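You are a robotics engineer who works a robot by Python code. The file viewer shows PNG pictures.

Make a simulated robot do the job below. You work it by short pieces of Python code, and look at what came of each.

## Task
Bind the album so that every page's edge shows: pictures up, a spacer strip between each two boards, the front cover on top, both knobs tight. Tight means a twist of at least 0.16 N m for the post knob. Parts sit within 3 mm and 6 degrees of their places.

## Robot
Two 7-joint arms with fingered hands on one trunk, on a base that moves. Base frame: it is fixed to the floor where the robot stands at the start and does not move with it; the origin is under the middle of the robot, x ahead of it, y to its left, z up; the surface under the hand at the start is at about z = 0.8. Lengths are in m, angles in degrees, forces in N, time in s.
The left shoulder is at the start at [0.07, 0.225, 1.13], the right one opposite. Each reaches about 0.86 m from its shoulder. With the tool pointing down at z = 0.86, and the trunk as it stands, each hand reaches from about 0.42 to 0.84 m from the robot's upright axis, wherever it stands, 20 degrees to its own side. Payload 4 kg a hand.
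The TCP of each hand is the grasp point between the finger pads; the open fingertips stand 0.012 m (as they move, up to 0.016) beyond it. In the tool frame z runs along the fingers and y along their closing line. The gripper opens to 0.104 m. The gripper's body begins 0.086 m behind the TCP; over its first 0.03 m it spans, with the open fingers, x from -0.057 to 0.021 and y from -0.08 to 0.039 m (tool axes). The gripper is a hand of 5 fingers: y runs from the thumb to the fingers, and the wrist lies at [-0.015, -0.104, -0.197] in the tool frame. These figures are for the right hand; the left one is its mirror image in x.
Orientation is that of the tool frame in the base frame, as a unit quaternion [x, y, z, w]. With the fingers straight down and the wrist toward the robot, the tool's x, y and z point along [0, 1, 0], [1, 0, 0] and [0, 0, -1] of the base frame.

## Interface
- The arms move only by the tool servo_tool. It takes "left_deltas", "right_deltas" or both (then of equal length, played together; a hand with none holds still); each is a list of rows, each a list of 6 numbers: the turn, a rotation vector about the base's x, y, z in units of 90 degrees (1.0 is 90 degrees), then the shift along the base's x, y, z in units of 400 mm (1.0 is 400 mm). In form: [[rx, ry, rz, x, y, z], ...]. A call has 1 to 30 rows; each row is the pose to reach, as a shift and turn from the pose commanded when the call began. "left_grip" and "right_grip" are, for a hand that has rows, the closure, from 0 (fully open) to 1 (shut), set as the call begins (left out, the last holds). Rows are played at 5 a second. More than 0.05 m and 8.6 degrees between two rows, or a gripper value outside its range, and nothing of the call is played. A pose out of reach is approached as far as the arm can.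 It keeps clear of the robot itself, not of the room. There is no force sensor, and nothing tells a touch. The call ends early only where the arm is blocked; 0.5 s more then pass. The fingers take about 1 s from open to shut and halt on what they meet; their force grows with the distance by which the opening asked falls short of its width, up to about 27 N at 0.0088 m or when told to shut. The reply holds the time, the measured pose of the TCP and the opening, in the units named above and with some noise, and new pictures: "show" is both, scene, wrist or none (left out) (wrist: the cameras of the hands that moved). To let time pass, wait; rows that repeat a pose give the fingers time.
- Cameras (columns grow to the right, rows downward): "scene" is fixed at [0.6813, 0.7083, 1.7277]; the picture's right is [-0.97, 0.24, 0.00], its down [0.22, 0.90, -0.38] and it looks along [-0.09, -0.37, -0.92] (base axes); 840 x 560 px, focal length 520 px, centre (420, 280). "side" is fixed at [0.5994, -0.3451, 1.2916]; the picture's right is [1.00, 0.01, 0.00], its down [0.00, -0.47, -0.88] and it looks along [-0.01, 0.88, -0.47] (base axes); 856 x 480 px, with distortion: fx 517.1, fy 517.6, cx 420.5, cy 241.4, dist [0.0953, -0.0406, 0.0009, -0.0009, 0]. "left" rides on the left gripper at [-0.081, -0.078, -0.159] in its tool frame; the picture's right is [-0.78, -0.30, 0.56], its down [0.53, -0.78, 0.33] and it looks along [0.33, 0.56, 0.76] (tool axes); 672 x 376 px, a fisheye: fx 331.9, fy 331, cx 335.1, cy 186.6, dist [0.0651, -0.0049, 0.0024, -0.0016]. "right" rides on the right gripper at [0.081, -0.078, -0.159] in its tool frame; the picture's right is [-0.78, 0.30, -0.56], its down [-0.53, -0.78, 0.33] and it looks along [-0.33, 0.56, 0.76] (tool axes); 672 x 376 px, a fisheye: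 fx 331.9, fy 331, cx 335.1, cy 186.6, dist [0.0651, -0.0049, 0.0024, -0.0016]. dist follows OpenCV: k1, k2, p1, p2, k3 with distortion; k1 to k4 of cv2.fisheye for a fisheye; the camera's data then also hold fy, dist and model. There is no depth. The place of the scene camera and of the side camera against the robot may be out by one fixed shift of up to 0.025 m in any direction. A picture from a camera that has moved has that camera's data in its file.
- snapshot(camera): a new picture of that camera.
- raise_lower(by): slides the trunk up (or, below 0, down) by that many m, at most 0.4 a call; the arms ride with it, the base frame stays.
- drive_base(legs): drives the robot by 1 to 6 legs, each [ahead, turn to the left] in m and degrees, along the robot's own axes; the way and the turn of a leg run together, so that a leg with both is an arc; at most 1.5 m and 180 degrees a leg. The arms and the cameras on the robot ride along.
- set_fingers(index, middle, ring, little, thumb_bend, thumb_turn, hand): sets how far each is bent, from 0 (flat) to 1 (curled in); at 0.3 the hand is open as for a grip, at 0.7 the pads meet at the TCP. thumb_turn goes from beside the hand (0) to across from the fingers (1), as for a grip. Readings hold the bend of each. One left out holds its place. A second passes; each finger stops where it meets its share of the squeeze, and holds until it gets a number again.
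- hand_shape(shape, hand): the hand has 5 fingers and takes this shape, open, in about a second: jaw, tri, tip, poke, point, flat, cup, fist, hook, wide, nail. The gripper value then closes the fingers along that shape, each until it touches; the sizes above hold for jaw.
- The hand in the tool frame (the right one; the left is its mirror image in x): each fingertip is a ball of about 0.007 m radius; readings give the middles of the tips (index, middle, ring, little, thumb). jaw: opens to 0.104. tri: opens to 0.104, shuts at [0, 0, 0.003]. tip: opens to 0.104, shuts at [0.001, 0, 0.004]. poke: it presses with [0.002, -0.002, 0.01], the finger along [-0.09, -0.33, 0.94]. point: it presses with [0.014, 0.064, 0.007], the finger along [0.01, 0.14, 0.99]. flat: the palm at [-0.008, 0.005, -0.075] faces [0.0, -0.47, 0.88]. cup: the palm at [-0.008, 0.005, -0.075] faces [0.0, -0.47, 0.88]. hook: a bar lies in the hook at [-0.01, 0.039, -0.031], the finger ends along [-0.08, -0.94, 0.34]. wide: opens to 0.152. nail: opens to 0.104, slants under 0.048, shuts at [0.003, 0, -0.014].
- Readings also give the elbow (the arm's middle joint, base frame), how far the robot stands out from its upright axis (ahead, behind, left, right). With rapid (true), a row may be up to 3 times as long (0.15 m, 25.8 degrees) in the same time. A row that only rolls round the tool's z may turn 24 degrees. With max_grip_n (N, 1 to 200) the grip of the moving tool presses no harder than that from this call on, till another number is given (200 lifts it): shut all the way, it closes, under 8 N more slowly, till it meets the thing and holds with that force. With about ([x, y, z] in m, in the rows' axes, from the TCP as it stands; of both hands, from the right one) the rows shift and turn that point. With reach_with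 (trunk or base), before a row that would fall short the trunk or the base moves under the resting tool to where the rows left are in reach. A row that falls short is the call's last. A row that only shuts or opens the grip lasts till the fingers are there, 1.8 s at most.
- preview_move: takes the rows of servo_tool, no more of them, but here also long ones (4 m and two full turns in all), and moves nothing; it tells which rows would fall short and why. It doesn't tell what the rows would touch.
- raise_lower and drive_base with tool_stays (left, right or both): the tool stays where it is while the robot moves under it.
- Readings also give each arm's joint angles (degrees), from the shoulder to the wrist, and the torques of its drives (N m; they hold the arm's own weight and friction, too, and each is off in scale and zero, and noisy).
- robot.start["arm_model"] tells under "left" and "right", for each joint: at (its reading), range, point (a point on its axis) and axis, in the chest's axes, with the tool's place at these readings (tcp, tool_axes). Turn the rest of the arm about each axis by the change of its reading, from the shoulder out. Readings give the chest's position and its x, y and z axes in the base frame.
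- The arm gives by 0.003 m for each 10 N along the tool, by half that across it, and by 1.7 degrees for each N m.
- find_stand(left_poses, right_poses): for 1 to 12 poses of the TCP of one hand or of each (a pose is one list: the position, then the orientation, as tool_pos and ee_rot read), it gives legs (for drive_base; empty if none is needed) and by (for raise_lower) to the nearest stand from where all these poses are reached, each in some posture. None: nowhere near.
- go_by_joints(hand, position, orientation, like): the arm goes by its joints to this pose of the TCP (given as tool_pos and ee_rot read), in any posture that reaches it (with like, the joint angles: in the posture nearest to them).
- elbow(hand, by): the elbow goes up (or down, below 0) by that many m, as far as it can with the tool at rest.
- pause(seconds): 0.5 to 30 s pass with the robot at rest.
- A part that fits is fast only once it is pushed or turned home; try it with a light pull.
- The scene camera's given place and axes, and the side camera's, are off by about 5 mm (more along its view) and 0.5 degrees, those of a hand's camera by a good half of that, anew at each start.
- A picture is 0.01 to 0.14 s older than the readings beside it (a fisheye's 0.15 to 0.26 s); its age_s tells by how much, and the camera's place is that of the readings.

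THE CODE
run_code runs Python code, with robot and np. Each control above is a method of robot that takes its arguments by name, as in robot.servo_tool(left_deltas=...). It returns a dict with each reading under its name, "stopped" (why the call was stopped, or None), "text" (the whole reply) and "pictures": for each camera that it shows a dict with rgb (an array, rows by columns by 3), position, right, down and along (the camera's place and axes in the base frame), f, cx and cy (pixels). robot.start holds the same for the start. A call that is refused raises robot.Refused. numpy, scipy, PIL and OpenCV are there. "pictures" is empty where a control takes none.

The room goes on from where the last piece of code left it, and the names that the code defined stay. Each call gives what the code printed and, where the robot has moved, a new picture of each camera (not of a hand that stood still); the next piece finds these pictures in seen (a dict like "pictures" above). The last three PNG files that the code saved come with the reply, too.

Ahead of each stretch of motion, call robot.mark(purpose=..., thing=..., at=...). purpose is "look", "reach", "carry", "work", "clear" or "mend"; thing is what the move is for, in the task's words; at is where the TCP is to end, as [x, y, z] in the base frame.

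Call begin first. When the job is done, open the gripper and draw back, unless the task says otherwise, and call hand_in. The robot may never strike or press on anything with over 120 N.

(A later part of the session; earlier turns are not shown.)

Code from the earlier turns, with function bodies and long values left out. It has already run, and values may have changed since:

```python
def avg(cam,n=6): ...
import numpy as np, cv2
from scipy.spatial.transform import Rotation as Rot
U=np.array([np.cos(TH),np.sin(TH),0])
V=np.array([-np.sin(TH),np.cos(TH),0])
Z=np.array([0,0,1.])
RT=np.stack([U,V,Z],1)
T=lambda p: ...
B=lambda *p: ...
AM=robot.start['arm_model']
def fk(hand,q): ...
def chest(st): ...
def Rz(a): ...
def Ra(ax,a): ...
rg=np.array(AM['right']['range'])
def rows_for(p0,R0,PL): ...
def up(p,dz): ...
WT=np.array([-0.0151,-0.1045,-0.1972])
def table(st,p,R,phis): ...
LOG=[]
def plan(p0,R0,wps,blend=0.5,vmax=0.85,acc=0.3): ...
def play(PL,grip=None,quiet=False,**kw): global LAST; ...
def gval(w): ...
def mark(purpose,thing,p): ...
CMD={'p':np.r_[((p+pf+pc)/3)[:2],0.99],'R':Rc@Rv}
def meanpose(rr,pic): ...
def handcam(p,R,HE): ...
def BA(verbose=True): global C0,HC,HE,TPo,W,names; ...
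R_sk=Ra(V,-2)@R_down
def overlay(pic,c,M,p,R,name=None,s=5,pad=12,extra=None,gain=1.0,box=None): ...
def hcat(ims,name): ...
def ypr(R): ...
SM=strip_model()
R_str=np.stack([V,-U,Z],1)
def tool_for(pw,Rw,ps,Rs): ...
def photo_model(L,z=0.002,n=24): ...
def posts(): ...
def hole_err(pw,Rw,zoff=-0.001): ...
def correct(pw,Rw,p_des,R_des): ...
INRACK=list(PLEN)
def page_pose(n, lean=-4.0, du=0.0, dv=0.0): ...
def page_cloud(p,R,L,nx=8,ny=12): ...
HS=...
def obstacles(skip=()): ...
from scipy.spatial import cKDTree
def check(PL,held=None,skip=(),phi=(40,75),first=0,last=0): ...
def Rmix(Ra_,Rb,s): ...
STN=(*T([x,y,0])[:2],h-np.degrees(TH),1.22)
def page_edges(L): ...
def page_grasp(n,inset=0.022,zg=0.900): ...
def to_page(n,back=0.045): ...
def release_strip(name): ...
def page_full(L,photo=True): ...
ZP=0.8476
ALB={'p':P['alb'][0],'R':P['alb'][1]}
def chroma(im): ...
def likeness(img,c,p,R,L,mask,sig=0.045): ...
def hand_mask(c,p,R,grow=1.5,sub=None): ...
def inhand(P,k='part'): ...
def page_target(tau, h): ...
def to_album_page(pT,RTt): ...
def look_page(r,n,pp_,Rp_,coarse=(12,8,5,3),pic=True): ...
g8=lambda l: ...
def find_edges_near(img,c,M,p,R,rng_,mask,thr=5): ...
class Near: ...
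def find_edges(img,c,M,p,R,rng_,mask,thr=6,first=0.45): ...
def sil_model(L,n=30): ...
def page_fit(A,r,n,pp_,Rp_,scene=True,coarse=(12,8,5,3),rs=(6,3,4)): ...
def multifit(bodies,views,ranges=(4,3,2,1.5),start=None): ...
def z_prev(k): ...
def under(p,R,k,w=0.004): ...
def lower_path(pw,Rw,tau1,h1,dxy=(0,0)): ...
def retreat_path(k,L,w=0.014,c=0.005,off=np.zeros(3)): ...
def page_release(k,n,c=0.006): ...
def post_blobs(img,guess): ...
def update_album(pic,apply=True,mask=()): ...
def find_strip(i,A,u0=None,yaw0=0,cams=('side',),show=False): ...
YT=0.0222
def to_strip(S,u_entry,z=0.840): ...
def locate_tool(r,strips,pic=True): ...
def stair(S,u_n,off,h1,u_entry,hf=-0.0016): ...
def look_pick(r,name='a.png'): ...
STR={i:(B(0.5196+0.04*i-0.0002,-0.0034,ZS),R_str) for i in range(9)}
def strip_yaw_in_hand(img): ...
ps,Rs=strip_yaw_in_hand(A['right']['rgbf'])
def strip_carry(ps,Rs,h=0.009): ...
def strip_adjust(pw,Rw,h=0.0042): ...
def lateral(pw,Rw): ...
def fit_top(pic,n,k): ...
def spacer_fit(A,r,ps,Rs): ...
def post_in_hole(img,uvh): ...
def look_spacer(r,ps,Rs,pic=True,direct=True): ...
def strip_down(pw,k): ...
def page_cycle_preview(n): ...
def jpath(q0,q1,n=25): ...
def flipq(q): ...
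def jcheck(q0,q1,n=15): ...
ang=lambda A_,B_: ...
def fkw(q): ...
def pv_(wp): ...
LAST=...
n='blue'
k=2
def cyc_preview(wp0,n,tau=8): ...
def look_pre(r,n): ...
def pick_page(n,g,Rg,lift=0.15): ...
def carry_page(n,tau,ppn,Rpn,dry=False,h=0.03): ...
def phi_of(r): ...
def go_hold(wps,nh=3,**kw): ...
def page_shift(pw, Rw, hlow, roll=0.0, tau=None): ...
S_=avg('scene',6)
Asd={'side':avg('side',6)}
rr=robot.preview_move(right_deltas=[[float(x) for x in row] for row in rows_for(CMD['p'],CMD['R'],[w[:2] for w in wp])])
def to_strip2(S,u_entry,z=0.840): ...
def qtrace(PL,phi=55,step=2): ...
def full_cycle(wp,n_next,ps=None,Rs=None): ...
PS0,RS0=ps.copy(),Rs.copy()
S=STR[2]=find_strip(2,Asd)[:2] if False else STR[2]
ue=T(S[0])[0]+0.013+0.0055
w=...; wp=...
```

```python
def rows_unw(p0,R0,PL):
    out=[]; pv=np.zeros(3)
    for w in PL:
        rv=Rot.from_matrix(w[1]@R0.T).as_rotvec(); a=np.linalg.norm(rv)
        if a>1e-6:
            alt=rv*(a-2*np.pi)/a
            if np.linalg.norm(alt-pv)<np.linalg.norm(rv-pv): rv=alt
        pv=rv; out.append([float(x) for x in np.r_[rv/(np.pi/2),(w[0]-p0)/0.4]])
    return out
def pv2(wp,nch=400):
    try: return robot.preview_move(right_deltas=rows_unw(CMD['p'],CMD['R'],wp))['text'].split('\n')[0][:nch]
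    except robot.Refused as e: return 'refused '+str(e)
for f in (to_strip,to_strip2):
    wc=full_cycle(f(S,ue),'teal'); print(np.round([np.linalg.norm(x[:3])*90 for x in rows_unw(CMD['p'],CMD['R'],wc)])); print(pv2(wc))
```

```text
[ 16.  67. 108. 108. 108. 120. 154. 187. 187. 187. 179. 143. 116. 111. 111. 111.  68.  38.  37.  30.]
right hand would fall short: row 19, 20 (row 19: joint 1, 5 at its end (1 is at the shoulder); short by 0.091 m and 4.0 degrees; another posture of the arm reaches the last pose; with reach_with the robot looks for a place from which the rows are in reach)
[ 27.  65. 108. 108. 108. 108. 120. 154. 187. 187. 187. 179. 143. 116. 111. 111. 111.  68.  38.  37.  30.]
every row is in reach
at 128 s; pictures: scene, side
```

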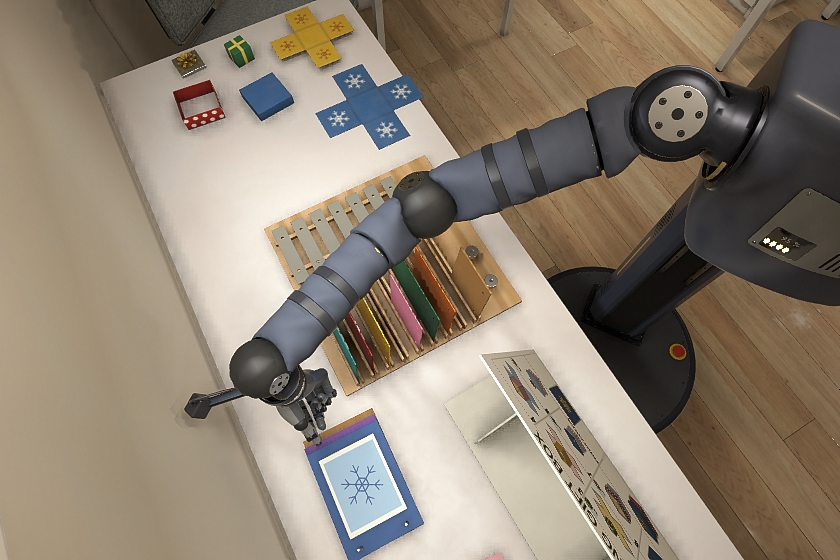

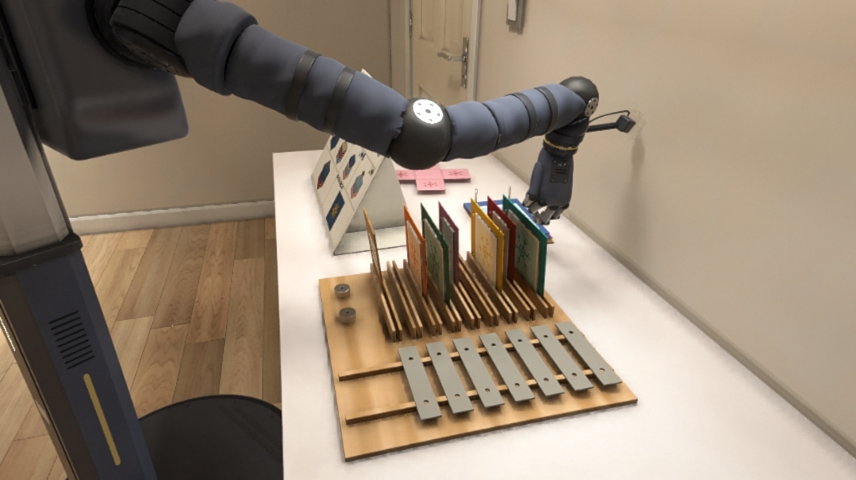

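```python
def to_strip2(S,u_entry,z=0.840,a=(0.25,0.6),uu=(0.922,0.91),zz=0.905,v2=0.05):
    p0_,R0_=CMD['p'].copy(),CMD['R'].copy(); yaw=ypr(S[1]@R_str.T)[2]; Rk=Rz(yaw+0.8)@R_sk; v=T(S[0])[1]; g=B(u_entry-YT,v,z); u=T(g)[0]
    return [(B(uu[0],0.20,zz),Rmix(R0_,Rk,a[0])),(B(uu[1],v2,zz),Rmix(R0_,Rk,a[1])),(B(u+min(0.05,0.6*(0.9-u)),-0.005,0.885),Rk),(g+0.02*Z,Rk),(g,Rk,0.45)]
def sub(PL,m): return [PL[i] for i in np.unique(np.linspace(0,len(PL)-1,m+1).astype(int))[1:]]
for kw in [{},dict(zz=0.92),dict(zz=0.89),dict(a=(0.35,0.8)),dict(a=(0.15,0.45)),dict(v2=0.02),dict(v2=0.08,uu=(0.91,0.89))]:
    wp=to_strip2(S,ue,**kw); PL=plan(CMD['p'],CMD['R'],wp,blend=0.7); print(kw,end=' '); check(PL,phi=(45,60),first=1,last=2); print('   ',pv2(full_cycle(sub(PL,12),'teal'),130))
```

```text
{} 20 rows, joint margin 19 {'hand-wall': (0.012, 1), 'hand-strips': (0.028, 17)}
    every row is in reach
{'zz': 0.92} 20 rows, joint margin 18 {'hand-wall': (0.012, 1), 'hand-strips': (0.029, 17)}
    every row is in reach
{'zz': 0.89} 20 rows, joint margin 19 {'hand-wall': (0.012, 1), 'hand-strips': (0.028, 17)}
    every row is in reach
{'a': (0.35, 0.8)} 23 rows, joint margin 19 {'hand-wall': (0.011, 1), 'hand-strips': (0.028, 20)}
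    every row is in reach
{'a': (0.15, 0.45)} 20 rows, joint margin 18 {'hand-wall': (0.011, 1), 'hand-strips': (0.029, 17)}
    every row is in reach
{'v2': 0.02} 20 rows, joint margin 19 {'hand-wall': (0.012, 1), 'hand-strips': (0.028, 17)}
    every row is in reach
{'v2': 0.08, 'uu': (0.91, 0.89)} 20 rows, joint margin 18 {'hand-wall': (0.014, 1), 'hand-teal': (0.02, 10), 'hand-strips': (0.028, 17)}
    every row is in reach
at 128 s; pictures: scene, side
```

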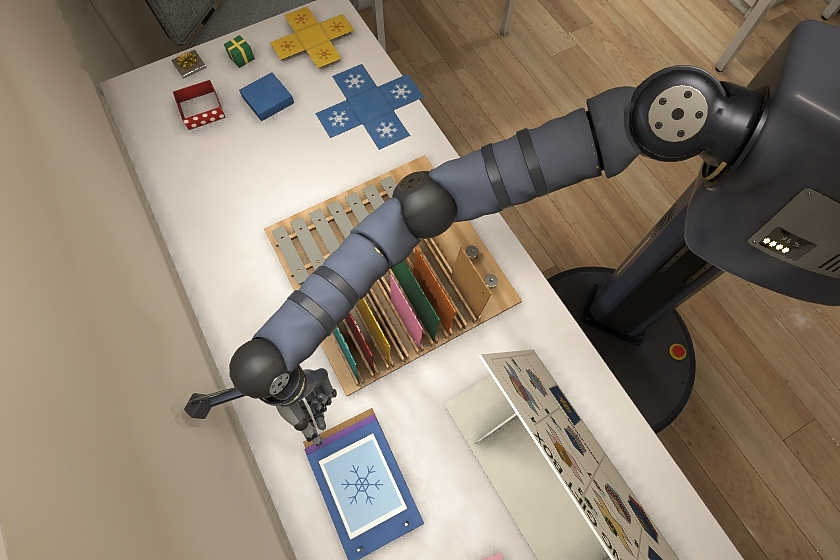

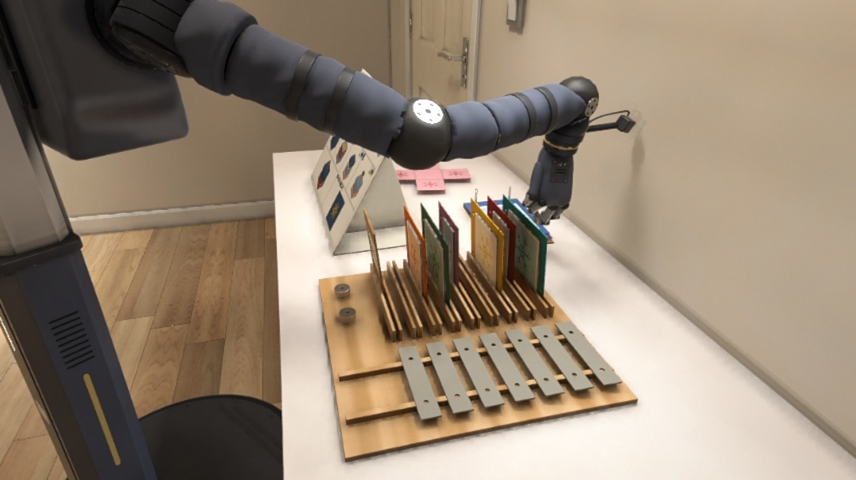

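```python
for i in range(2,5): STR[i]=find_strip(i,Asd)
i=2; S=STR[i]; u_entry=T(S[0])[0]+0.013+0.0065
wp=to_strip2(S,u_entry-0.001); mark('reach','spacer strip',B(T(wp[-1][0])[0],T(wp[-1][0])[1],0.822))
PL=plan(CMD['p'],CMD['R'],wp,blend=0.7)
r=play(PL+[PL[-1]],grip=gval(0.031))
print(r['right_fingertips'])
off=locate_tool(r,[STR[2],STR[3],STR[4]])
```

```text
strip 2 [ 0.5996 -0.0034  0.8202] -0.24 [(121, 125, 0.15, 0.06)]
strip 3 [ 0.6394 -0.0035  0.8202] -0.2 [(122, 124, 0.14, 0.08)]
strip 4 [ 0.6793 -0.0035  0.8202] -0.17 [(125, 128, 0.11, 0.08)]
t 131.9 stop None tcp [ 0.5967 -0.002   0.839 ] err mm [ 0.9  1.5 -1. ] deg [ 0.1 -0.2 -0.1] w 0.0296 q [  76.  141. -130.  118.    8.  -10.   78.] elbow [ 0.282 -0.051  1.267] chest z 1.2201
[[0.0095, 0.0229, 0.0038], [-0.0094, 0.0231, 0.0041], [-0.0243, -0.0071, -0.0551], [-0.0361, -0.0076, -0.062], [-0.0002, -0.0234, 0.0029]]
[(19, 40, 0.77, -0.05), (18, 23, 0.37, 0.35), (12, 19, 0.45, -0.0)] tool [ 0.5994 -0.0011  0.8375] reading [ 0.5964 -0.0022  0.8393] off [ 3.5  2.4 -2.5] [ 0.08 -0.2  -0.05]
at 132 s; pictures: scene, right, side, a.png
```

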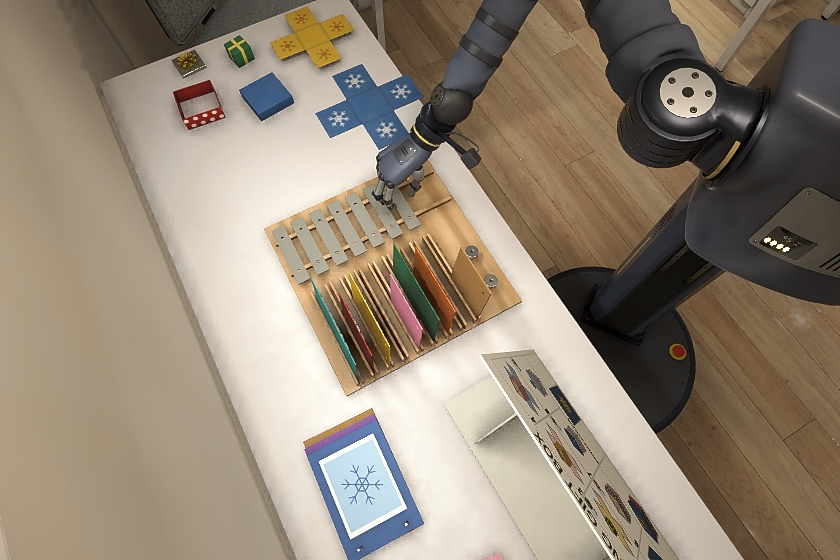

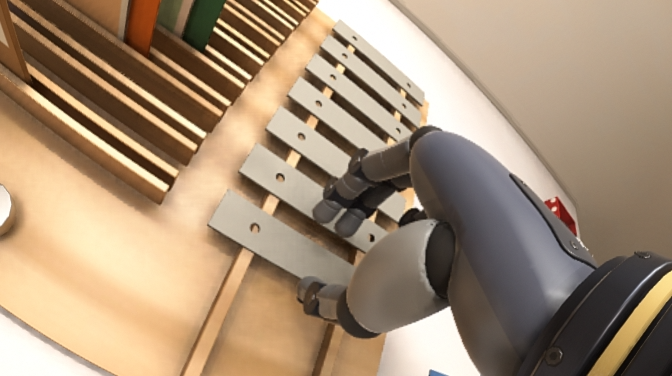

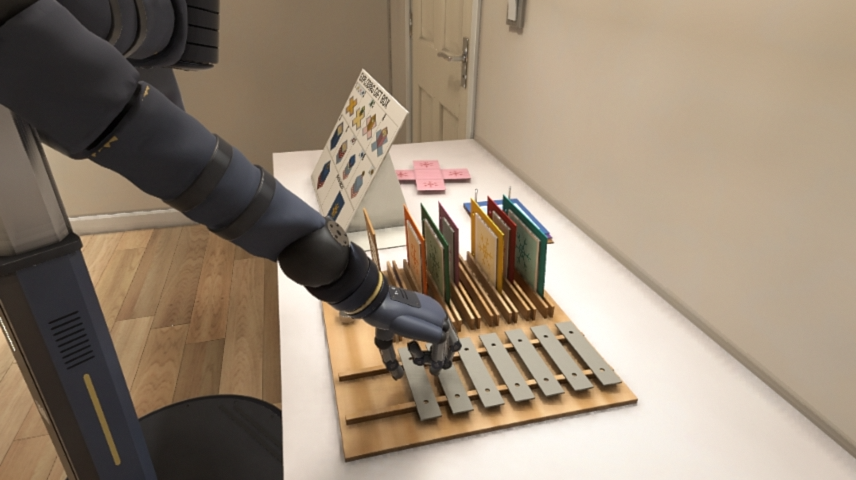

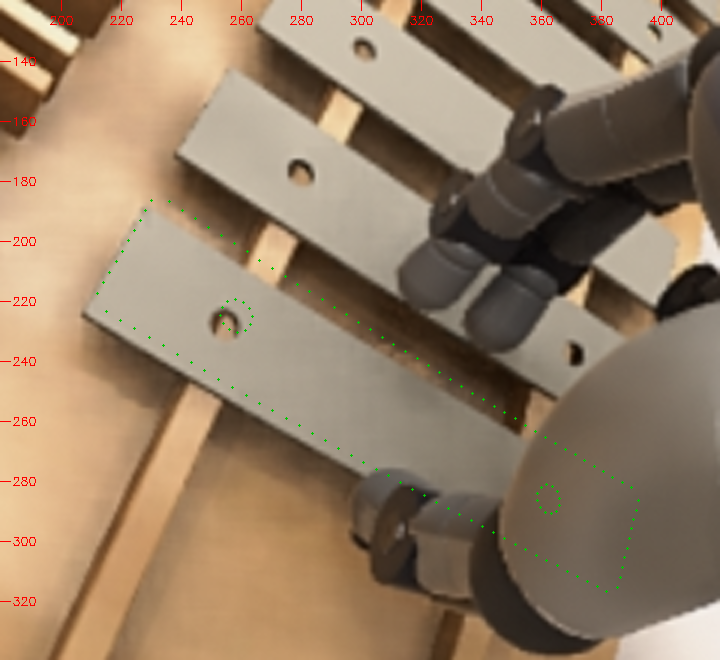

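```python
A={'right':avg('right',5)}; tp=meanpose(r,A['right']); print(T(tp[0]),ypr(tp[1]@CMD['R'].T), A['right']['age_s'])
hc=handcam(*tp,HE)
ims=[overlay(A['right'],hc,SM,*STR[j],s=3,box=(180,120,420,340)) for j in (2,3)]
hcat(ims,'a.png')
print(STR[2],S)
```

```text
[ 0.5964 -0.0022  0.8393] [ 0.11 -0.25 -0.09] 0.244
(array([0.5789, 0.156 , 0.8202]), array([[-0.2617, -0.9651,  0.    ],
       [ 0.9651, -0.2617, -0.    ],
       [ 0.    ,  0.    ,  1.    ]])) (array([0.5789, 0.156 , 0.8202]), array([[-0.2617, -0.9651,  0.    ],
       [ 0.9651, -0.2617, -0.    ],
       [ 0.    ,  0.    ,  1.    ]]))
at 132 s; pictures: a.png
```

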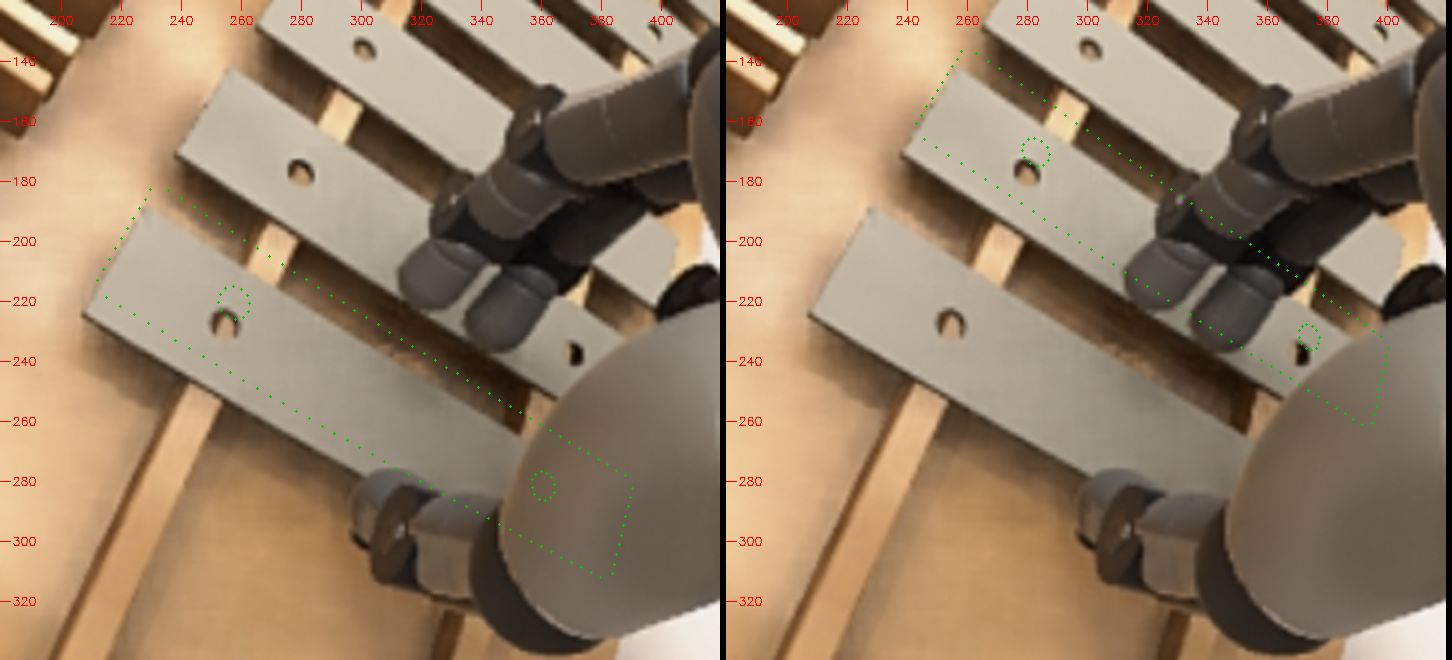

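```python
r=go_hold([(CMD['p']-0.008*Z,CMD['R'],0.15)],2)
off=locate_tool(r,[STR[2],STR[3],STR[4]])
```

```text
t 132.7 stop None tcp [ 0.5976 -0.003   0.8328] err mm [1.7 0.4 0.8] deg [ 0.1 -0.2 -0. ] w 0.0296 q [  78.  141. -132.  117.    7.  -10.   78.] elbow [ 0.281 -0.053  1.26 ] chest z 1.2201
[(60, 60, 0.13, 0.03), (48, 52, 0.11, 0.1), (56, 57, 0.12, 0.1)] tool [ 0.5969 -0.0019  0.8316] reading [ 0.5969 -0.003   0.8322] off [ 1.1  1.5 -0.4] [ 0.15 -0.05 -0.1 ]
at 133 s; pictures: scene, right, side, a.png
```

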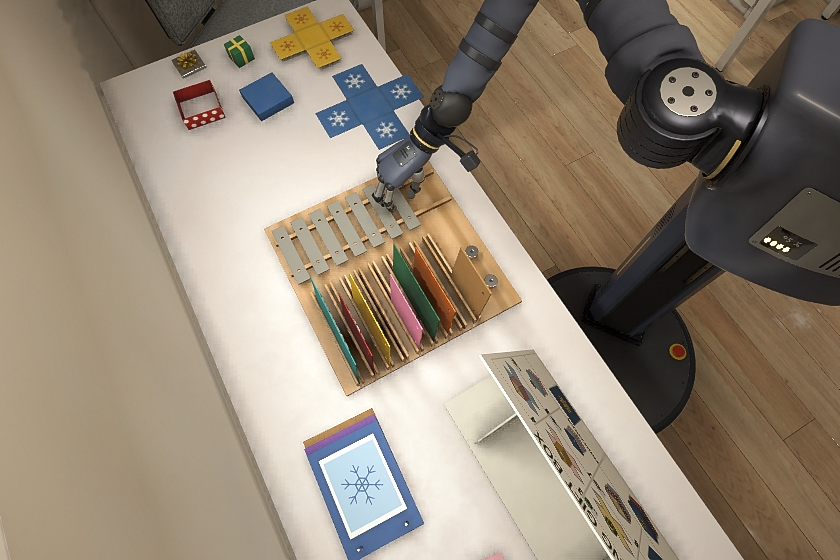

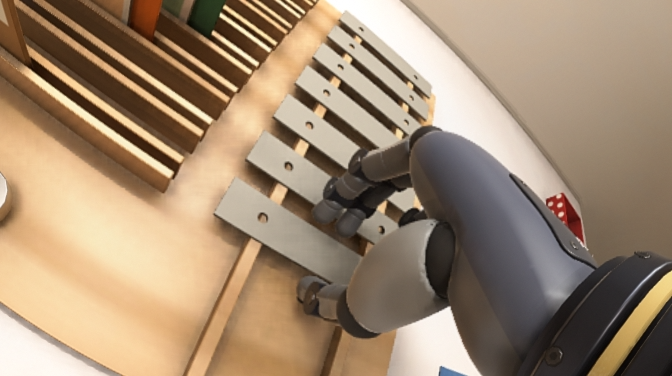

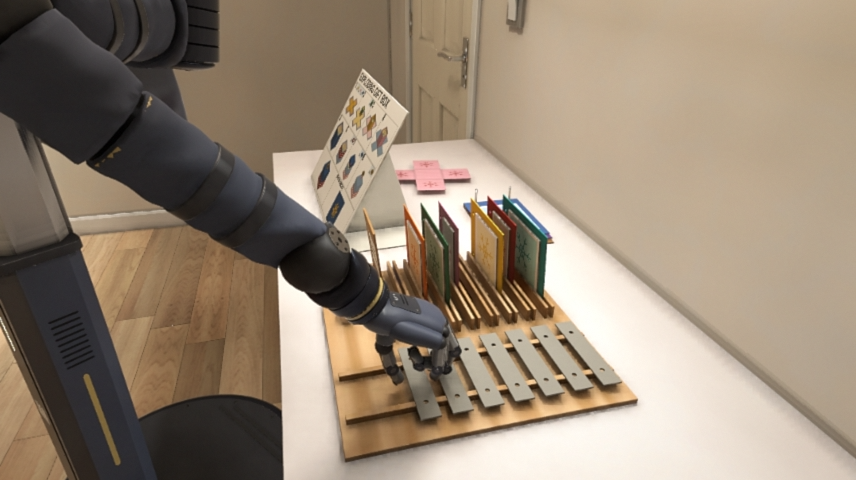

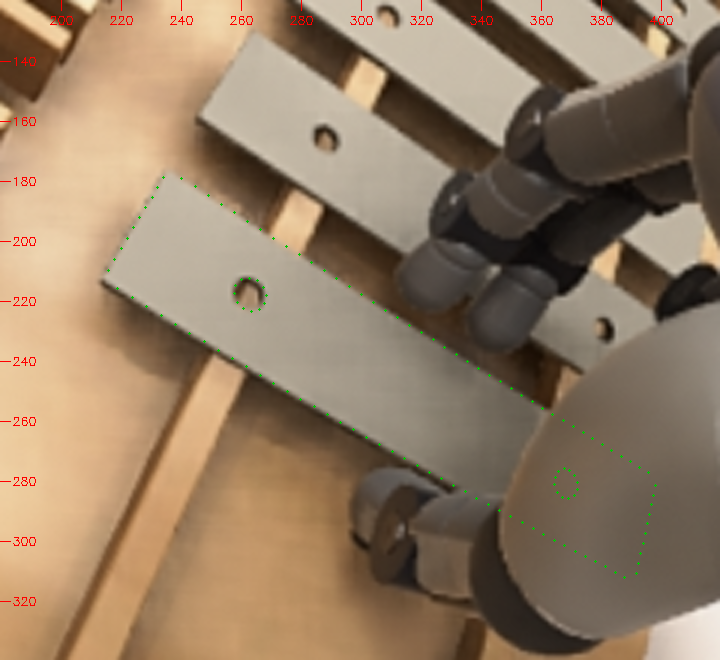

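```python
u_n=T(STR[3][0])[0]-0.013
r=play(stair(S,u_n,off,0.003,u_entry))
r=play([(CMD['p'],CMD['R'])]*3,grip=1.0,max_grip_n=6)
print(r['right_fingertips'])
A=look_pick(r)
ps,Rs=strip_yaw_in_hand(A['right']['rgbf'])
print(ps,Rs)
```

```text
t 134.5 stop None tcp [ 0.5894 -0.0053  0.8211] err mm [ 0.3 -0.4 -1.3] deg [ 0.1 -0.2 -0. ] w 0.0296 q [  80.  142. -134.  116.    6.  -10.   77.] elbow [ 0.276 -0.054  1.249] chest z 1.2201
t 136.0 stop None tcp [ 0.5895 -0.0052  0.821 ] err mm [ 0.4 -0.2 -1.4] deg [ 0.1 -0.2 -0. ] w 0.0225 q [  80.  142. -134.  116.    6.  -10.   77.] elbow [ 0.277 -0.052  1.248] chest z 1.2201
[[0.0088, 0.0192, 0.0042], [-0.009, 0.0188, 0.004], [-0.0252, -0.007, -0.0627], [-0.0365, -0.0067, -0.0677], [-0.0002, -0.0181, 0.0029]]
[ 0.5893 -0.0051  0.8216]
in hand [0.0006 0.0004 0.001 ] [ 2.75  0.07 -0.95] [(55, 56, 0.11, -0.05)]
[0.0006 0.0004 0.001 ] [[ 0.9999 -0.0167 -0.0009]
 [-0.0166 -0.9987  0.048 ]
 [-0.0017 -0.0479 -0.9988]]
at 136 s; pictures: scene, right, side, a.png
```

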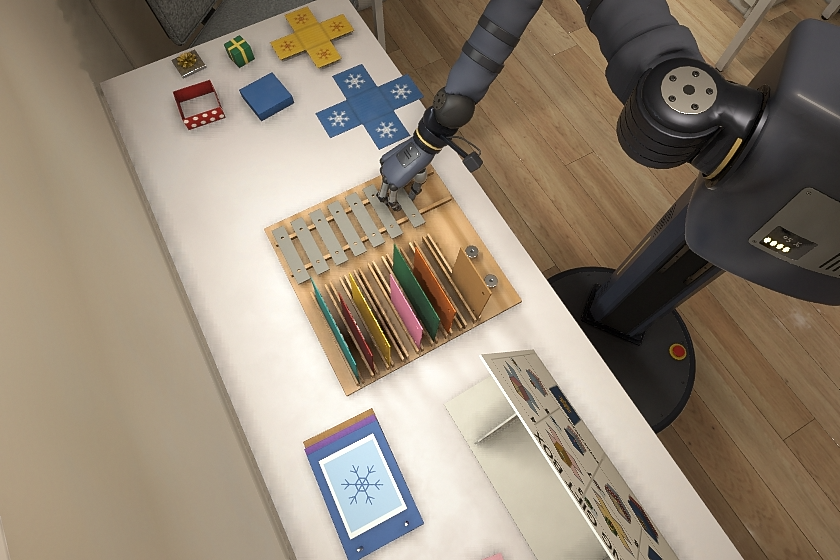

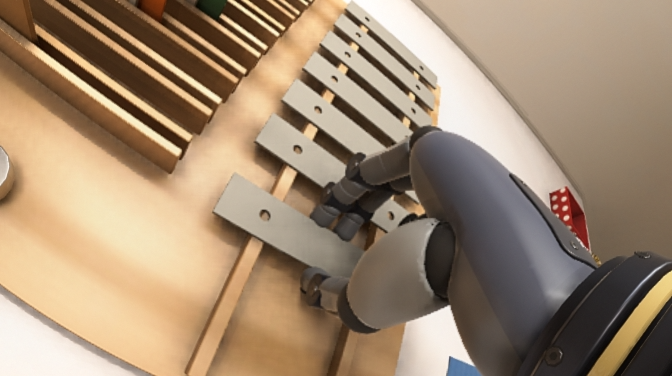

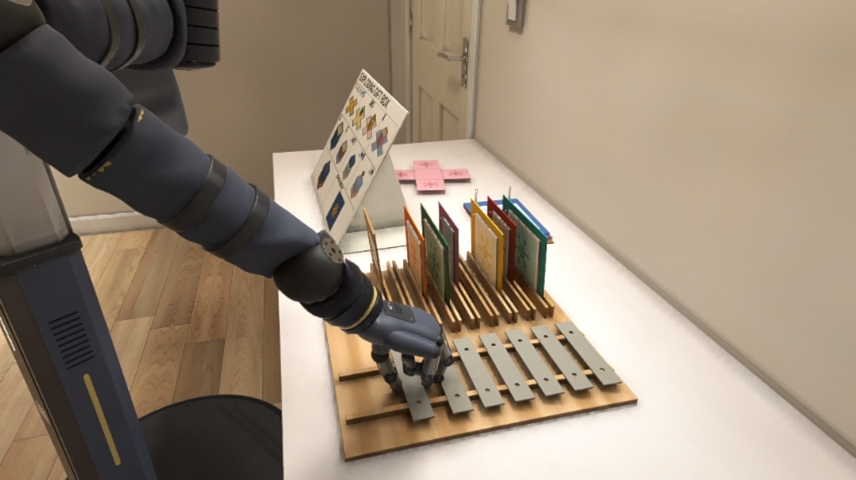

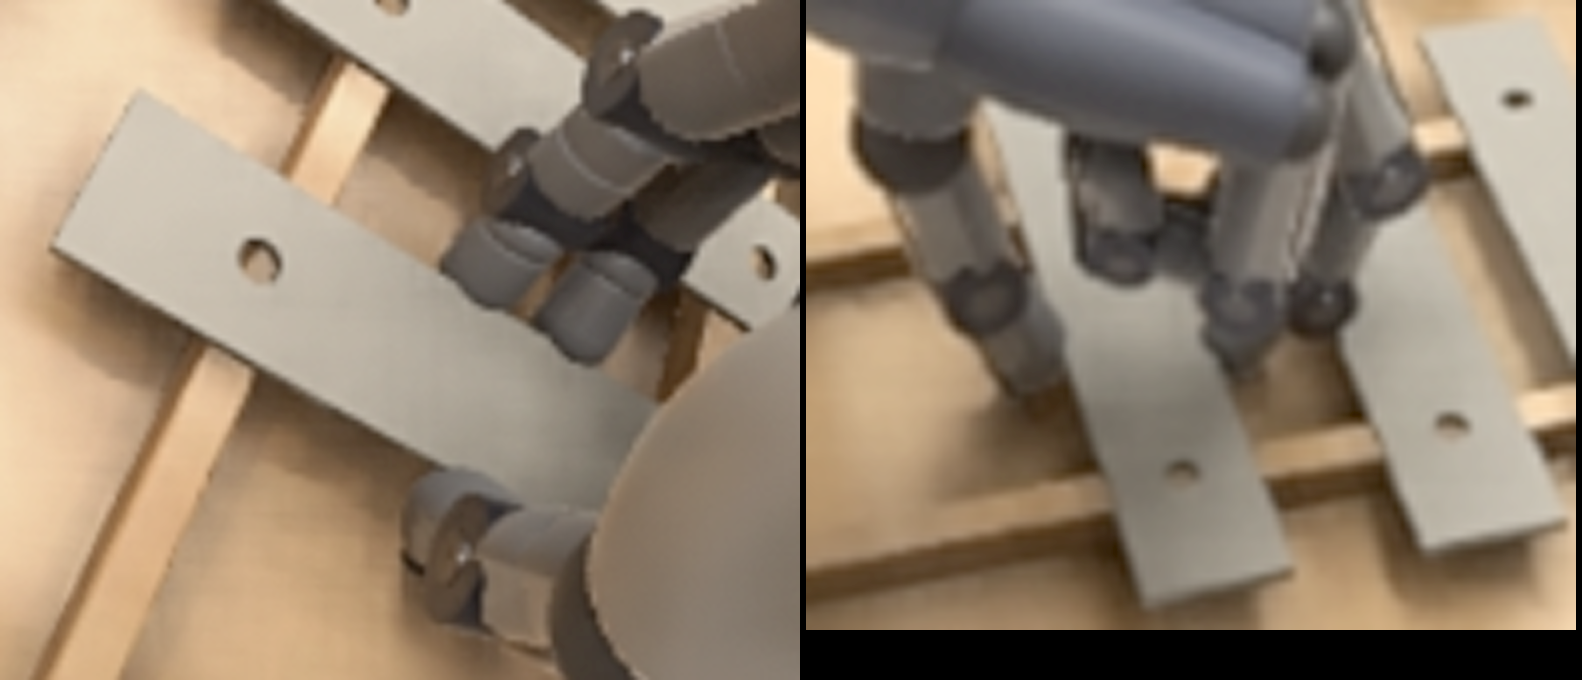

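```python
def simq(q0,PL,p0,R0,center=0.0,sub_=3,W=None,lam=1e-3,pw_=1):
    cp,cR=chest(STN); q=np.array(q0,float); out=[]; pa,Ra_=p0,R0; W=np.ones(7) if W is None else W
    x0,Rx0,_,_=fk('right',q); dp=x0-cR.T@(p0-cp); 
    for p,R in PL:
        for s in range(1,sub_+1):
            pp=cR.T@(pa+(p-pa)*s/sub_-cp)+dp; RR=cR.T@Rmix(Ra_,R,s/sub_)
            for it in range(2):
                x,Rx,pts,axs=fk('right',q); e=np.r_[pp-x,0.25*Rot.from_matrix(RR@Rx.T).as_rotvec()]
                J=np.vstack([np.cross(axs,x-pts).T,0.25*axs.T]); Ji=(W[:,None]*J.T)@np.linalg.inv((J*W)@J.T+lam**2*np.eye(6)); dq=Ji@e
                if center and it==0:
                    sN=(q-rg.mean(1))/((rg[:,1]-rg[:,0])/2); dq+=(np.eye(7)-Ji@J)@(-center*sN**pw_)
                q=np.clip(q+np.degrees(dq),rg[:,0],rg[:,1])
        pa,Ra_=p,R; out.append(q.copy())
    return np.array(out)
L_={round(r_['t'],1):(p_,R_,r_) for p_,R_,r_ in LOG}
def case(t0,fn,blend):
    p0,R0,r0=L_[t0]; save=dict(CMD); CMD['p'],CMD['R']=p0,R0
    try: wp=fn()
    finally: CMD.update(save)
    return r0['right_joint angles'],plan(p0,R0,wp,blend=blend),p0,R0
cases=[(case(127.5,lambda:to_strip2(STR[2],u_entry-0.001),0.7),L_[131.9][2]),(case(74.5,lambda:to_strip(STR[1],0.5822),0.7),L_[78.9][2]),(case(83.0,lambda:strip_carry(PS0,RS0),0.45),L_[89.1][2]),(case(50.4,lambda:to_page('purple')[1:],0.7),L_[55.1][2])]
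for c_,pw_ in [(0,1),(0.01,1),(0.03,1),(0.1,1),(0.05,3),(0.2,3)]:
    print(c_,pw_)
    for c,rt_ in cases: print('   ',np.round(simq(*c,center=c_,pw_=pw_)[-1]),np.round(rt_['right_joint angles']))
```

```text
0 1
    [  76.  140. -130.  117.    6.   -9.   79.] [  76.  141. -130.  118.    8.  -10.   78.]
    [  78.  147. -132.  120.   21.   -8.   58.] [  77.  147. -133.  120.    3.   -9.   78.]
    [-66. 147.  16.  55.  27.  41.  78.] [ 55.  36. -40.  45. -94.  66. 118.]
    [-26.  39.  52.  50. 140. -86. -22.] [-25.  38.  53.  50. 138. -87. -21.]
0.01 1
    [  76.  141. -130.  117.    8.   -9.   78.] [  76.  141. -130.  118.    8.  -10.   78.]
    [  78.  147. -132.  120.   22.   -8.   58.] [  77.  147. -133.  120.    3.   -9.   78.]
    [-66. 147.  16.  55.  28.  41.  78.] [ 55.  36. -40.  45. -94.  66. 118.]
    [-22.  36.  58.  50. 131. -89. -19.] [-25.  38.  53.  50. 138. -87. -21.]
0.03 1
    [  76.  141. -130.  117.   10.   -9.   76.] [  76.  141. -130.  118.    8.  -10.   78.]
    [  78.  147. -132.  120.   23.   -8.   56.] [  77.  147. -133.  120.    3.   -9.   78.]
    [-66. 147.  15.  55.  29.  42.  77.] [ 55.  36. -40.  45. -94.  66. 118.]
    [-16.  34.  67.  50. 119. -94. -15.] [-25.  38.  53.  50. 138. -87. -21.]
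0.1 1
    [-50.   8.  70. 117.  60. -60. -18.] [  76.  141. -130.  118.    8.  -10.   78.]
    [  79.  147. -132.  120.   26.   -8.   53.] [  77.  147. -133.  120.    3.   -9.   78.]
    [-66. 147.  15.  55.  29.  42.  77.] [ 55.  36. -40.  45. -94.  66. 118.]
    [  -7.   32.   80.   50.  102. -101.  -12.] [-25.  38.  53.  50. 138. -87. -21.]
0.05 3
    [  76.  141. -130.  117.    9.   -9.   77.] [  76.  141. -130.  118.    8.  -10.   78.]
    [  78.  147. -132.  120.   22.   -8.   57.] [  77.  147. -133.  120.    3.   -9.   78.]
    [-66. 147.  16.  55.  28.  41.  78.] [ 55.  36. -40.  45. -94.  66. 118.]
    [-18.  35.  65.  50. 123. -92. -16.] [-25.  38.  53.  50. 138. -87. -21.]
0.2 3
    [  76.  141. -130.  117.   12.   -9.   74.] [  76.  141. -130.  118.    8.  -10.   78.]
    [  78.  147. -132.  120.   22.   -8.   57.] [  77.  147. -133.  120.    3.   -9.   78.]
    [-66. 147.  17.  55.  26.  41.  79.] [ 55.  36. -40.  45. -94.  66. 118.]
    [-12.  33.  73.  50. 112. -97. -14.] [-25.  38.  53.  50. 138. -87. -21.]
at 136 s; pictures: none, as the robot has not moved
```

```python
_AX=np.array(AM['right']['axis'],float); _AX/=np.linalg.norm(_AX,axis=1)[:,None]; _PT=np.array(AM['right']['point'],float); _AT=np.array(AM['right']['at'],float)
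_K=np.array([[[0,-a[2],a[1]],[a[2],0,-a[0]],[-a[1],a[0],0]] for a in _AX]); _K2=_K@_K; _RT=np.array(AM['right']['tool_axes']).T; _TC=np.array(AM['right']['tcp'])
def fkf(q):
    th=np.radians(q-_AT); Ri=np.eye(3)+np.sin(th)[:,None,None]*_K+(1-np.cos(th))[:,None,None]*_K2; R=np.eye(3); t=np.zeros(3); pts=np.empty((7,3)); axs=np.empty((7,3))
    for i in range(7):
        pts[i]=R@_PT[i]+t; axs[i]=R@_AX[i]; t=R@(_PT[i]-Ri[i]@_PT[i])+t; R=R@Ri[i]
    return R@_TC+t,R@_RT,pts,axs
def simq(q0,PL,p0,R0,sub_=2,lam=1e-3,wr=0.25,st=None,center=0.0):
    cp,cR=chest(STN if st is None else st); q=np.array(q0,float); out=[]; pa,Ra_=p0,R0; errs=[]
    x0,Rx0,_,_=fkf(q); dp=x0-cR.T@(p0-cp)
    for p,R in PL:
        for s in range(1,sub_+1):
            pp=cR.T@(pa+(p-pa)*s/sub_-cp)+dp; RR=cR.T@Rmix(Ra_,R,s/sub_)
            for it in range(3):
                x,Rx,pts,axs=fkf(q); E=RR@Rx.T; e=np.r_[pp-x,wr*0.5*np.array([E[2,1]-E[1,2],E[0,2]-E[2,0],E[1,0]-E[0,1]])]
                J=np.vstack([np.cross(axs,x-pts).T,wr*axs.T]); W=np.ones(7)
                for _ in range(2):
                    Ji=(W[:,None]*J.T)@np.linalg.inv((J*W)@J.T+lam**2*np.eye(6)); dq=Ji@e
                    if center and it==0: dq+=(np.eye(7)-Ji@J)@(-center*W*(q-rg.mean(1))/((rg[:,1]-rg[:,0])/2))
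                    dq=np.degrees(dq); bad=((q+dq>rg[:,1])|(q+dq<rg[:,0]))
                    if not bad.any(): break
                    W[bad]=0
                m=np.abs(dq).max(); q=np.clip(q+dq*min(1,15/max(m,1e-9)),rg[:,0],rg[:,1])
        pa,Ra_=p,R; out.append(q.copy()); errs.append(np.linalg.norm(e))
    return np.array(out),max(errs)
for lam in (1e-3,0.02,0.05):
    print(lam)
    for c,rt_ in cases: o,e=simq(*c,lam=lam); print('   ',np.round(o[-1]),np.round(rt_['right_joint angles']),round(e,4))
o,e=simq(*cases[2][0],lam=0.02); print(np.round(o[::2]))
```

```text
0.001
    [  75.  140. -130.  117.    5.   -9.   81.] [  76.  141. -130.  118.    8.  -10.   78.] 0.0001
    [  76.  147. -132.  120.    6.   -7.   75.] [  77.  147. -133.  120.    3.   -9.   78.] 0.0
    [-65. 147.   9.  76.  37.  27.  67.] [ 55.  36. -40.  45. -94.  66. 118.] 0.0689
    [-26.  39.  52.  50. 141. -86. -22.] [-25.  38.  53.  50. 138. -87. -21.] 0.0
0.02
    [  76.  141. -130.  117.    8.   -9.   78.] [  76.  141. -130.  118.    8.  -10.   78.] 0.0015
    [  76.  147. -132.  120.    7.   -7.   74.] [  77.  147. -133.  120.    3.   -9.   78.] 0.0016
    [-65. 147.   9.  76.  37.  27.  67.] [ 55.  36. -40.  45. -94.  66. 118.] 0.0691
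    [-26.  39.  52.  50. 141. -86. -22.] [-25.  38.  53.  50. 138. -87. -21.] 0.0
0.05
    [  77.  142. -130.  117.   17.  -10.   67.] [  76.  141. -130.  118.    8.  -10.   78.] 0.0106
    [  77.  147. -132.  119.   19.   -7.   62.] [  77.  147. -133.  120.    3.   -9.   78.] 0.0036
    [-66. 146.  10.  76.  35.  27.  68.] [ 55.  36. -40.  45. -94.  66. 118.] 0.0677
    [-26.  39.  52.  50. 140. -86. -22.] [-25.  38.  53.  50. 138. -87. -21.] 0.0009
[[  77.  146. -136.  119.  -16.   -8.   96.]
 [  70.  145. -129.  121.  -13.   -7.   98.]
 [  58.  138. -114.  119.   -7.   -2.  102.]
 [  43.  134.  -97.  112.   -3.    7.  107.]
 [  33.  128.  -82.  105.   -4.   15.  109.]
 [  22.  121.  -66.   97.   -9.   24.  109.]
 [   8.  112.  -44.   87.  -19.   34.  112.]
 [ -15.  105.  -13.   83.  -31.   40.  116.]
 [ -50.  112.   19.   76.  -23.   42.  107.]
 [ -65.  127.   25.   65.   -6.   46.   93.]
 [ -65.  147.    3.   67.   36.   41.   71.]
 [ -65.  147.    8.   73.   35.   30.   70.]
 [ -65.  147.    9.   76.   37.   27.   67.]]
at 136 s; pictures: none, as the robot has not moved
```

```python
def strip_carry2(ps,Rs,h=0.009,W1=(0.80,0.0,0.875),W2=(0.915,0.07,0.89),W3=(0.915,0.36,0.91),a=(0.0,0.3,1.0),tv=(0,0),tu=(0,0)):
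    R_alb_=ALB['R']@np.diag([-1.,-1,1]); pT,RTt=tool_for(np.r_[ALB['p'][:2],ZP+h],R_alb_,ps,Rs); pT=pT-B(0.0006,-0.0008,0)
    p0_,R0_=CMD['p'].copy(),CMD['R'].copy(); rr_=lambda j:Ra(U,tu[j])@Ra(V,tv[j])@Rmix(R0_,RTt,a[j])
    return [(up(p0_,0.025),R0_,0.3),(B(*W1),rr_(0)),(B(*W2),rr_(1)),(B(*W3),Rmix(R0_,RTt,a[2])),(up(pT,0.025)-0.006*V,RTt),(pT,RTt,0.3)]
q0=LAST['right_joint angles']
def tryq(PL,q0,p0=None,R0=None,show=False):
    p0=CMD['p'] if p0 is None else p0; R0=CMD['R'] if R0 is None else R0; res_=[]
    for lam,c in ((0.005,0),(0.025,0),(0.02,0.02)):
        o,e=simq(q0,PL,p0,R0,lam=lam,center=c); res_.append((o,e))
    if show: print(np.round(res_[1][0][::2]))
    return res_
for kw in [{},dict(a=(0,0.0,1)),dict(a=(0.2,0.6,1)),dict(tv=(-15,-15)),dict(tv=(15,15)),dict(tu=(15,15)),dict(tu=(-15,-15))]:
    PL=plan(CMD['p'],CMD['R'],strip_carry2(ps,Rs,**kw),blend=0.45); rs_=tryq(PL,q0,show=not kw); print(kw,len(PL),[np.round(o[-1]).astype(int).tolist() for o,e in rs_])
```

```text
[[  78.  141. -132.  116.    7.   -9.   77.]
 [  73.  137. -126.  116.   11.  -10.   79.]
 [  64.  124. -115.  109.   19.  -10.   83.]
 [  43.  113.  -96.   97.   31.   -6.   84.]
 [   1.  108.  -59.   84.   31.    9.   87.]
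 [ -31.  107.  -27.   70.   17.   22.   96.]
 [ -42.  109.  -13.   70.   12.   28.   92.]
 [ -52.  114.   -0.   69.   10.   34.   88.]
 [ -62.  121.   10.   65.   11.   41.   83.]
 [ -66.  136.    1.   63.   30.   48.   69.]
 [ -66.  147.   -1.   68.   42.   41.   66.]
 [ -66.  147.    8.   73.   37.   31.   69.]
 [ -66.  147.    9.   75.   39.   27.   67.]]
{} 25 [[-65, 147, 8, 76, 39, 27, 66], [-66, 147, 9, 75, 39, 27, 67], [-66, 146, 9, 76, 37, 27, 68]]
{'a': (0, 0.0, 1)} 28 [[-65, 146, 10, 76, 37, 26, 68], [-66, 147, 8, 76, 39, 27, 66], [-65, 146, 9, 76, 38, 26, 67]]
{'a': (0.2, 0.6, 1)} 25 [[59, 40, -57, 47, -80, 60, 119], [60, 41, -58, 47, -79, 59, 119], [59, 40, -57, 47, -80, 60, 119]]
{'tv': (-15, -15)} 25 [[63, 42, -67, 47, -72, 56, 118], [65, 42, -72, 47, -68, 55, 117], [63, 42, -66, 47, -73, 57, 118]]
{'tv': (15, 15)} 26 [[-66, 147, 9, 75, 39, 27, 67], [-66, 147, 9, 75, 39, 27, 67], [-66, 147, 9, 75, 39, 27, 67]]
{'tu': (15, 15)} 25 [[64, 42, -71, 47, -70, 55, 117], [65, 42, -72, 47, -69, 55, 117], [63, 42, -67, 47, -72, 56, 118]]
{'tu': (-15, -15)} 26 [[62, 41, -64, 47, 105, -57, -62], [62, 42, -65, 47, 106, -57, -62], [59, 40, -55, 47, 98, -60, -61]]
at 136 s; pictures: none, as the robot has not moved
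```

```python
import time
def clr(PL,els,held=None,first=0,last=0,K=None):
    best={}
    for i,(p,R) in enumerate(PL):
        if i<first or i>=len(PL)-last: continue
        S_=np.c_[T(p+HS[:,:3]@R.T),HS[:,3]]; sets={'hand':S_}; w=T(p+R@WT)
        sets['arm']=np.c_[np.linspace(els[i],w,10),np.linspace(.052,.042,10)]
        if held is not None: sets['held']=np.c_[T(p+held@R.T),np.zeros(len(held))]
        for a,S_ in sets.items():
            for k_ in K:
                d=(K[k_].query(S_[:,:3])[0]-S_[:,3]).min(); key=a+'-'+k_
                if d<best.get(key,(9,))[0]: best[key]=(round(float(d),3),i)
            d=(1.065-S_[:,0]-S_[:,3]).min()
            if d<best.get(a+'-wall',(9,))[0]: best[a+'-wall']=(round(float(d),3),i)
    return best
def elbows(Q,st=None):
    cp,cR=chest(STN if st is None else st); return [T(cR@fkf(q)[2][3]+cp) for q in Q]
def Kobs():
    O_=obstacles(); rack=[v for k_,v in O_.items() if k_ in INRACK]
    return {'stand':cKDTree(O_['stand']),'rack':cKDTree(np.concatenate(rack+[O_['rails']])),'strips':cKDTree(O_['strips']),'posts':cKDTree(O_['posts'])}
STRIP_PTS=np.array([[x,y,0.002] for x in np.linspace(-.065,.065,7) for y in (-.013,.013)])
K_=Kobs(); rng=np.random.default_rng(0); out=[]; t0=time.time()
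while time.time()-t0<40:
    kw=dict(W1=(rng.uniform(.68,.82),rng.uniform(-.03,.04),rng.uniform(.89,1.0)),W2=(rng.uniform(.80,.92),rng.uniform(.06,.22),rng.uniform(.90,1.02)),W3=(.91,.40,rng.uniform(.92,.96)),a=(rng.uniform(0,.4),rng.uniform(.3,.8),1.0))
    tu=rng.uniform(-25,5); tv=rng.uniform(-20,10); kw['tu']=(tu,tu); kw['tv']=(tv,tv)
    PL=plan(CMD['p'],CMD['R'],strip_carry2(ps,Rs,**kw),blend=0.45); o,e=simq(q0,PL,CMD['p'],CMD['R'],lam=0.02)
    if e>0.004 or o[-1,5]>0 or o[-1,1]>90: continue
    j=np.argmax(o[:,1]<90); c=clr(PL,elbows(o),STRIP_PTS,3,4,K_); cm=min(v[0] for v in c.values())
    out.append((len(PL),cm,o[3:,5].max(),o[j,0],np.round(o[-1]).astype(int).tolist(),kw))
print(len(out))
good=[x for x in out if x[1]>0.02]
for x in sorted(good,key=lambda x:x[0]+0.3*max(x[2],-12)-0.1*min(x[3],65))[:10]: print(x[0],x[1],round(x[2]),round(x[3]),x[4],{k_:np.round(v,2).tolist() for k_,v in x[5].items()})
```

```text
6
at 136 s; pictures: none, as the robot has not moved
```

```python
for x in out: print(x[0],x[1],round(x[2]),round(x[3]),x[4],{k_:np.round(v,2).tolist() for k_,v in x[5].items()})
t0=time.time(); PL=plan(CMD['p'],CMD['R'],strip_carry2(ps,Rs,tu=(-15,-15)),blend=0.45); t1=time.time(); o,e=simq(q0,PL,CMD['p'],CMD['R'],lam=0.02); t2=time.time(); print(t1-t0,t2-t1,e)
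print(np.c_[np.round(o),np.round([T(p) for p,R in PL],2)]); print(clr(PL,elbows(o),STRIP_PTS,3,4,K_))
```

```text
27 -0.006 -19 31 [55, 38, -44, 47, 89, -64, -61] {'W1': [0.77, 0.02, 0.9], 'W2': [0.84, 0.14, 0.95], 'W3': [0.91, 0.4, 0.92], 'a': [0.08, 0.77, 1.0], 'tu': [-20.12, -20.12], 'tv': [5.56, 5.56]}
25 0.001 -20 54 [63, 42, -66, 47, 107, -57, -62] {'W1': [0.72, 0.01, 0.93], 'W2': [0.89, 0.15, 0.92], 'W3': [0.91, 0.4, 0.94], 'a': [0.01, 0.36, 1.0], 'tu': [-20.16, -20.16], 'tv': [-9.39, -9.39]}
25 -0.003 -18 64 [66, 43, -75, 47, 114, -54, -63] {'W1': [0.8, 0.0, 0.94], 'W2': [0.87, 0.2, 0.93], 'W3': [0.91, 0.4, 0.93], 'a': [0.02, 0.43, 1.0], 'tu': [-23.01, -23.01], 'tv': [-18.75, -18.75]}
25 -0.006 -6 39 [60, 41, -58, 47, 100, -59, -61] {'W1': [0.75, -0.0, 0.93], 'W2': [0.8, 0.22, 0.91], 'W3': [0.91, 0.4, 0.92], 'a': [0.09, 0.37, 1.0], 'tu': [-1.17, -1.17], 'tv': [-15.45, -15.45]}
24 -0.006 -24 56 [63, 42, -66, 47, 107, -57, -62] {'W1': [0.73, 0.02, 0.89], 'W2': [0.82, 0.19, 0.94], 'W3': [0.91, 0.4, 0.94], 'a': [0.02, 0.58, 1.0], 'tu': [-24.17, -24.17], 'tv': [-13.78, -13.78]}
27 0.005 -19 39 [58, 40, -53, 47, 96, -61, -61] {'W1': [0.8, -0.01, 0.9], 'W2': [0.89, 0.1, 0.92], 'W3': [0.91, 0.4, 0.94], 'a': [0.02, 0.58, 1.0], 'tu': [-24.45, -24.45], 'tv': [-7.15, -7.15]}
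0.20854878425598145 0.09129071235656738 0.0005242911190674523
[[  79.    141.   -132.    116.      6.    -10.     77.      0.59   -0.      0.83]
 [  76.    140.   -130.    118.      8.    -10.     78.      0.6    -0.      0.84]
 [  73.    137.   -126.    118.     10.    -13.     79.      0.62   -0.      0.85]
 [  71.    132.   -122.    116.     13.    -17.     79.      0.66   -0.      0.86]
 [  67.    125.   -116.    113.     17.    -21.     80.      0.7    -0.      0.86]
 [  62.    119.   -109.    110.     22.    -24.     78.      0.74   -0.      0.87]
 [  57.    114.   -102.    105.     28.    -27.     73.      0.78    0.      0.87]
 [  51.    109.    -93.     99.     38.    -26.     62.      0.82    0.01    0.88]
 [  44.    105.    -83.     93.     54.    -23.     43.      0.85    0.03    0.88]
 [  40.    100.    -75.     86.     73.    -24.     18.      0.88    0.05    0.89]
 [  42.     95.    -71.     79.     87.    -28.     -3.      0.91    0.07    0.89]
 [  44.     92.    -70.     77.     95.    -31.    -16.      0.91    0.1     0.89]
 [  45.     91.    -68.     77.    100.    -34.    -25.      0.91    0.13    0.89]
 [  47.     88.    -67.     77.    104.    -37.    -33.      0.91    0.17    0.9 ]
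 [  48.     85.    -65.     75.    108.    -41.    -40.      0.91    0.2     0.9 ]
 [  50.     81.    -64.     73.    110.    -45.    -47.      0.91    0.23    0.9 ]
 [  51.     77.    -62.     71.    112.    -50.    -53.      0.91    0.27    0.9 ]
 [  54.     72.    -61.     67.    113.    -55.    -59.      0.91    0.3     0.91]
 [  56.     67.    -61.     62.    114.    -61.    -64.      0.91    0.33    0.91]
 [  59.     61.    -61.     58.    113.    -64.    -67.      0.91    0.37    0.91]
 [  60.     57.    -62.     57.    111.    -62.    -64.      0.91    0.41    0.9 ]
 [  62.     52.    -63.     56.    108.    -61.    -62.      0.91    0.45    0.89]
 [  63.     48.    -64.     53.    107.    -59.    -60.      0.91    0.49    0.89]
 [  63.     45.    -65.     51.    106.    -58.    -60.      0.91    0.51    0.88]
 [  63.     43.    -65.     48.    106.    -57.    -61.      0.91    0.52    0.86]
 [  62.     42.    -65.     47.    106.    -57.    -62.      0.91    0.52    0.86]]
{'hand-stand': (0.112, 21), 'hand-rack': (0.036, 12), 'hand-strips': (0.022, 3), 'hand-posts': (0.057, 21), 'hand-wall': (0.093, 18), 'arm-stand': (0.126, 21), 'arm-rack': (0.115, 21), 'arm-strips': (0.186, 3), 'arm-posts': (0.254, 21), 'arm-wall': (0.103, 20), 'held-stand': (0.227, 19), 'held-rack': (0.018, 9), 'held-strips': (0.027, 3), 'held-posts': (0.066, 21), 'held-wall': (0.084, 18)}
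at 136 s; pictures: none, as the robot has not moved
```

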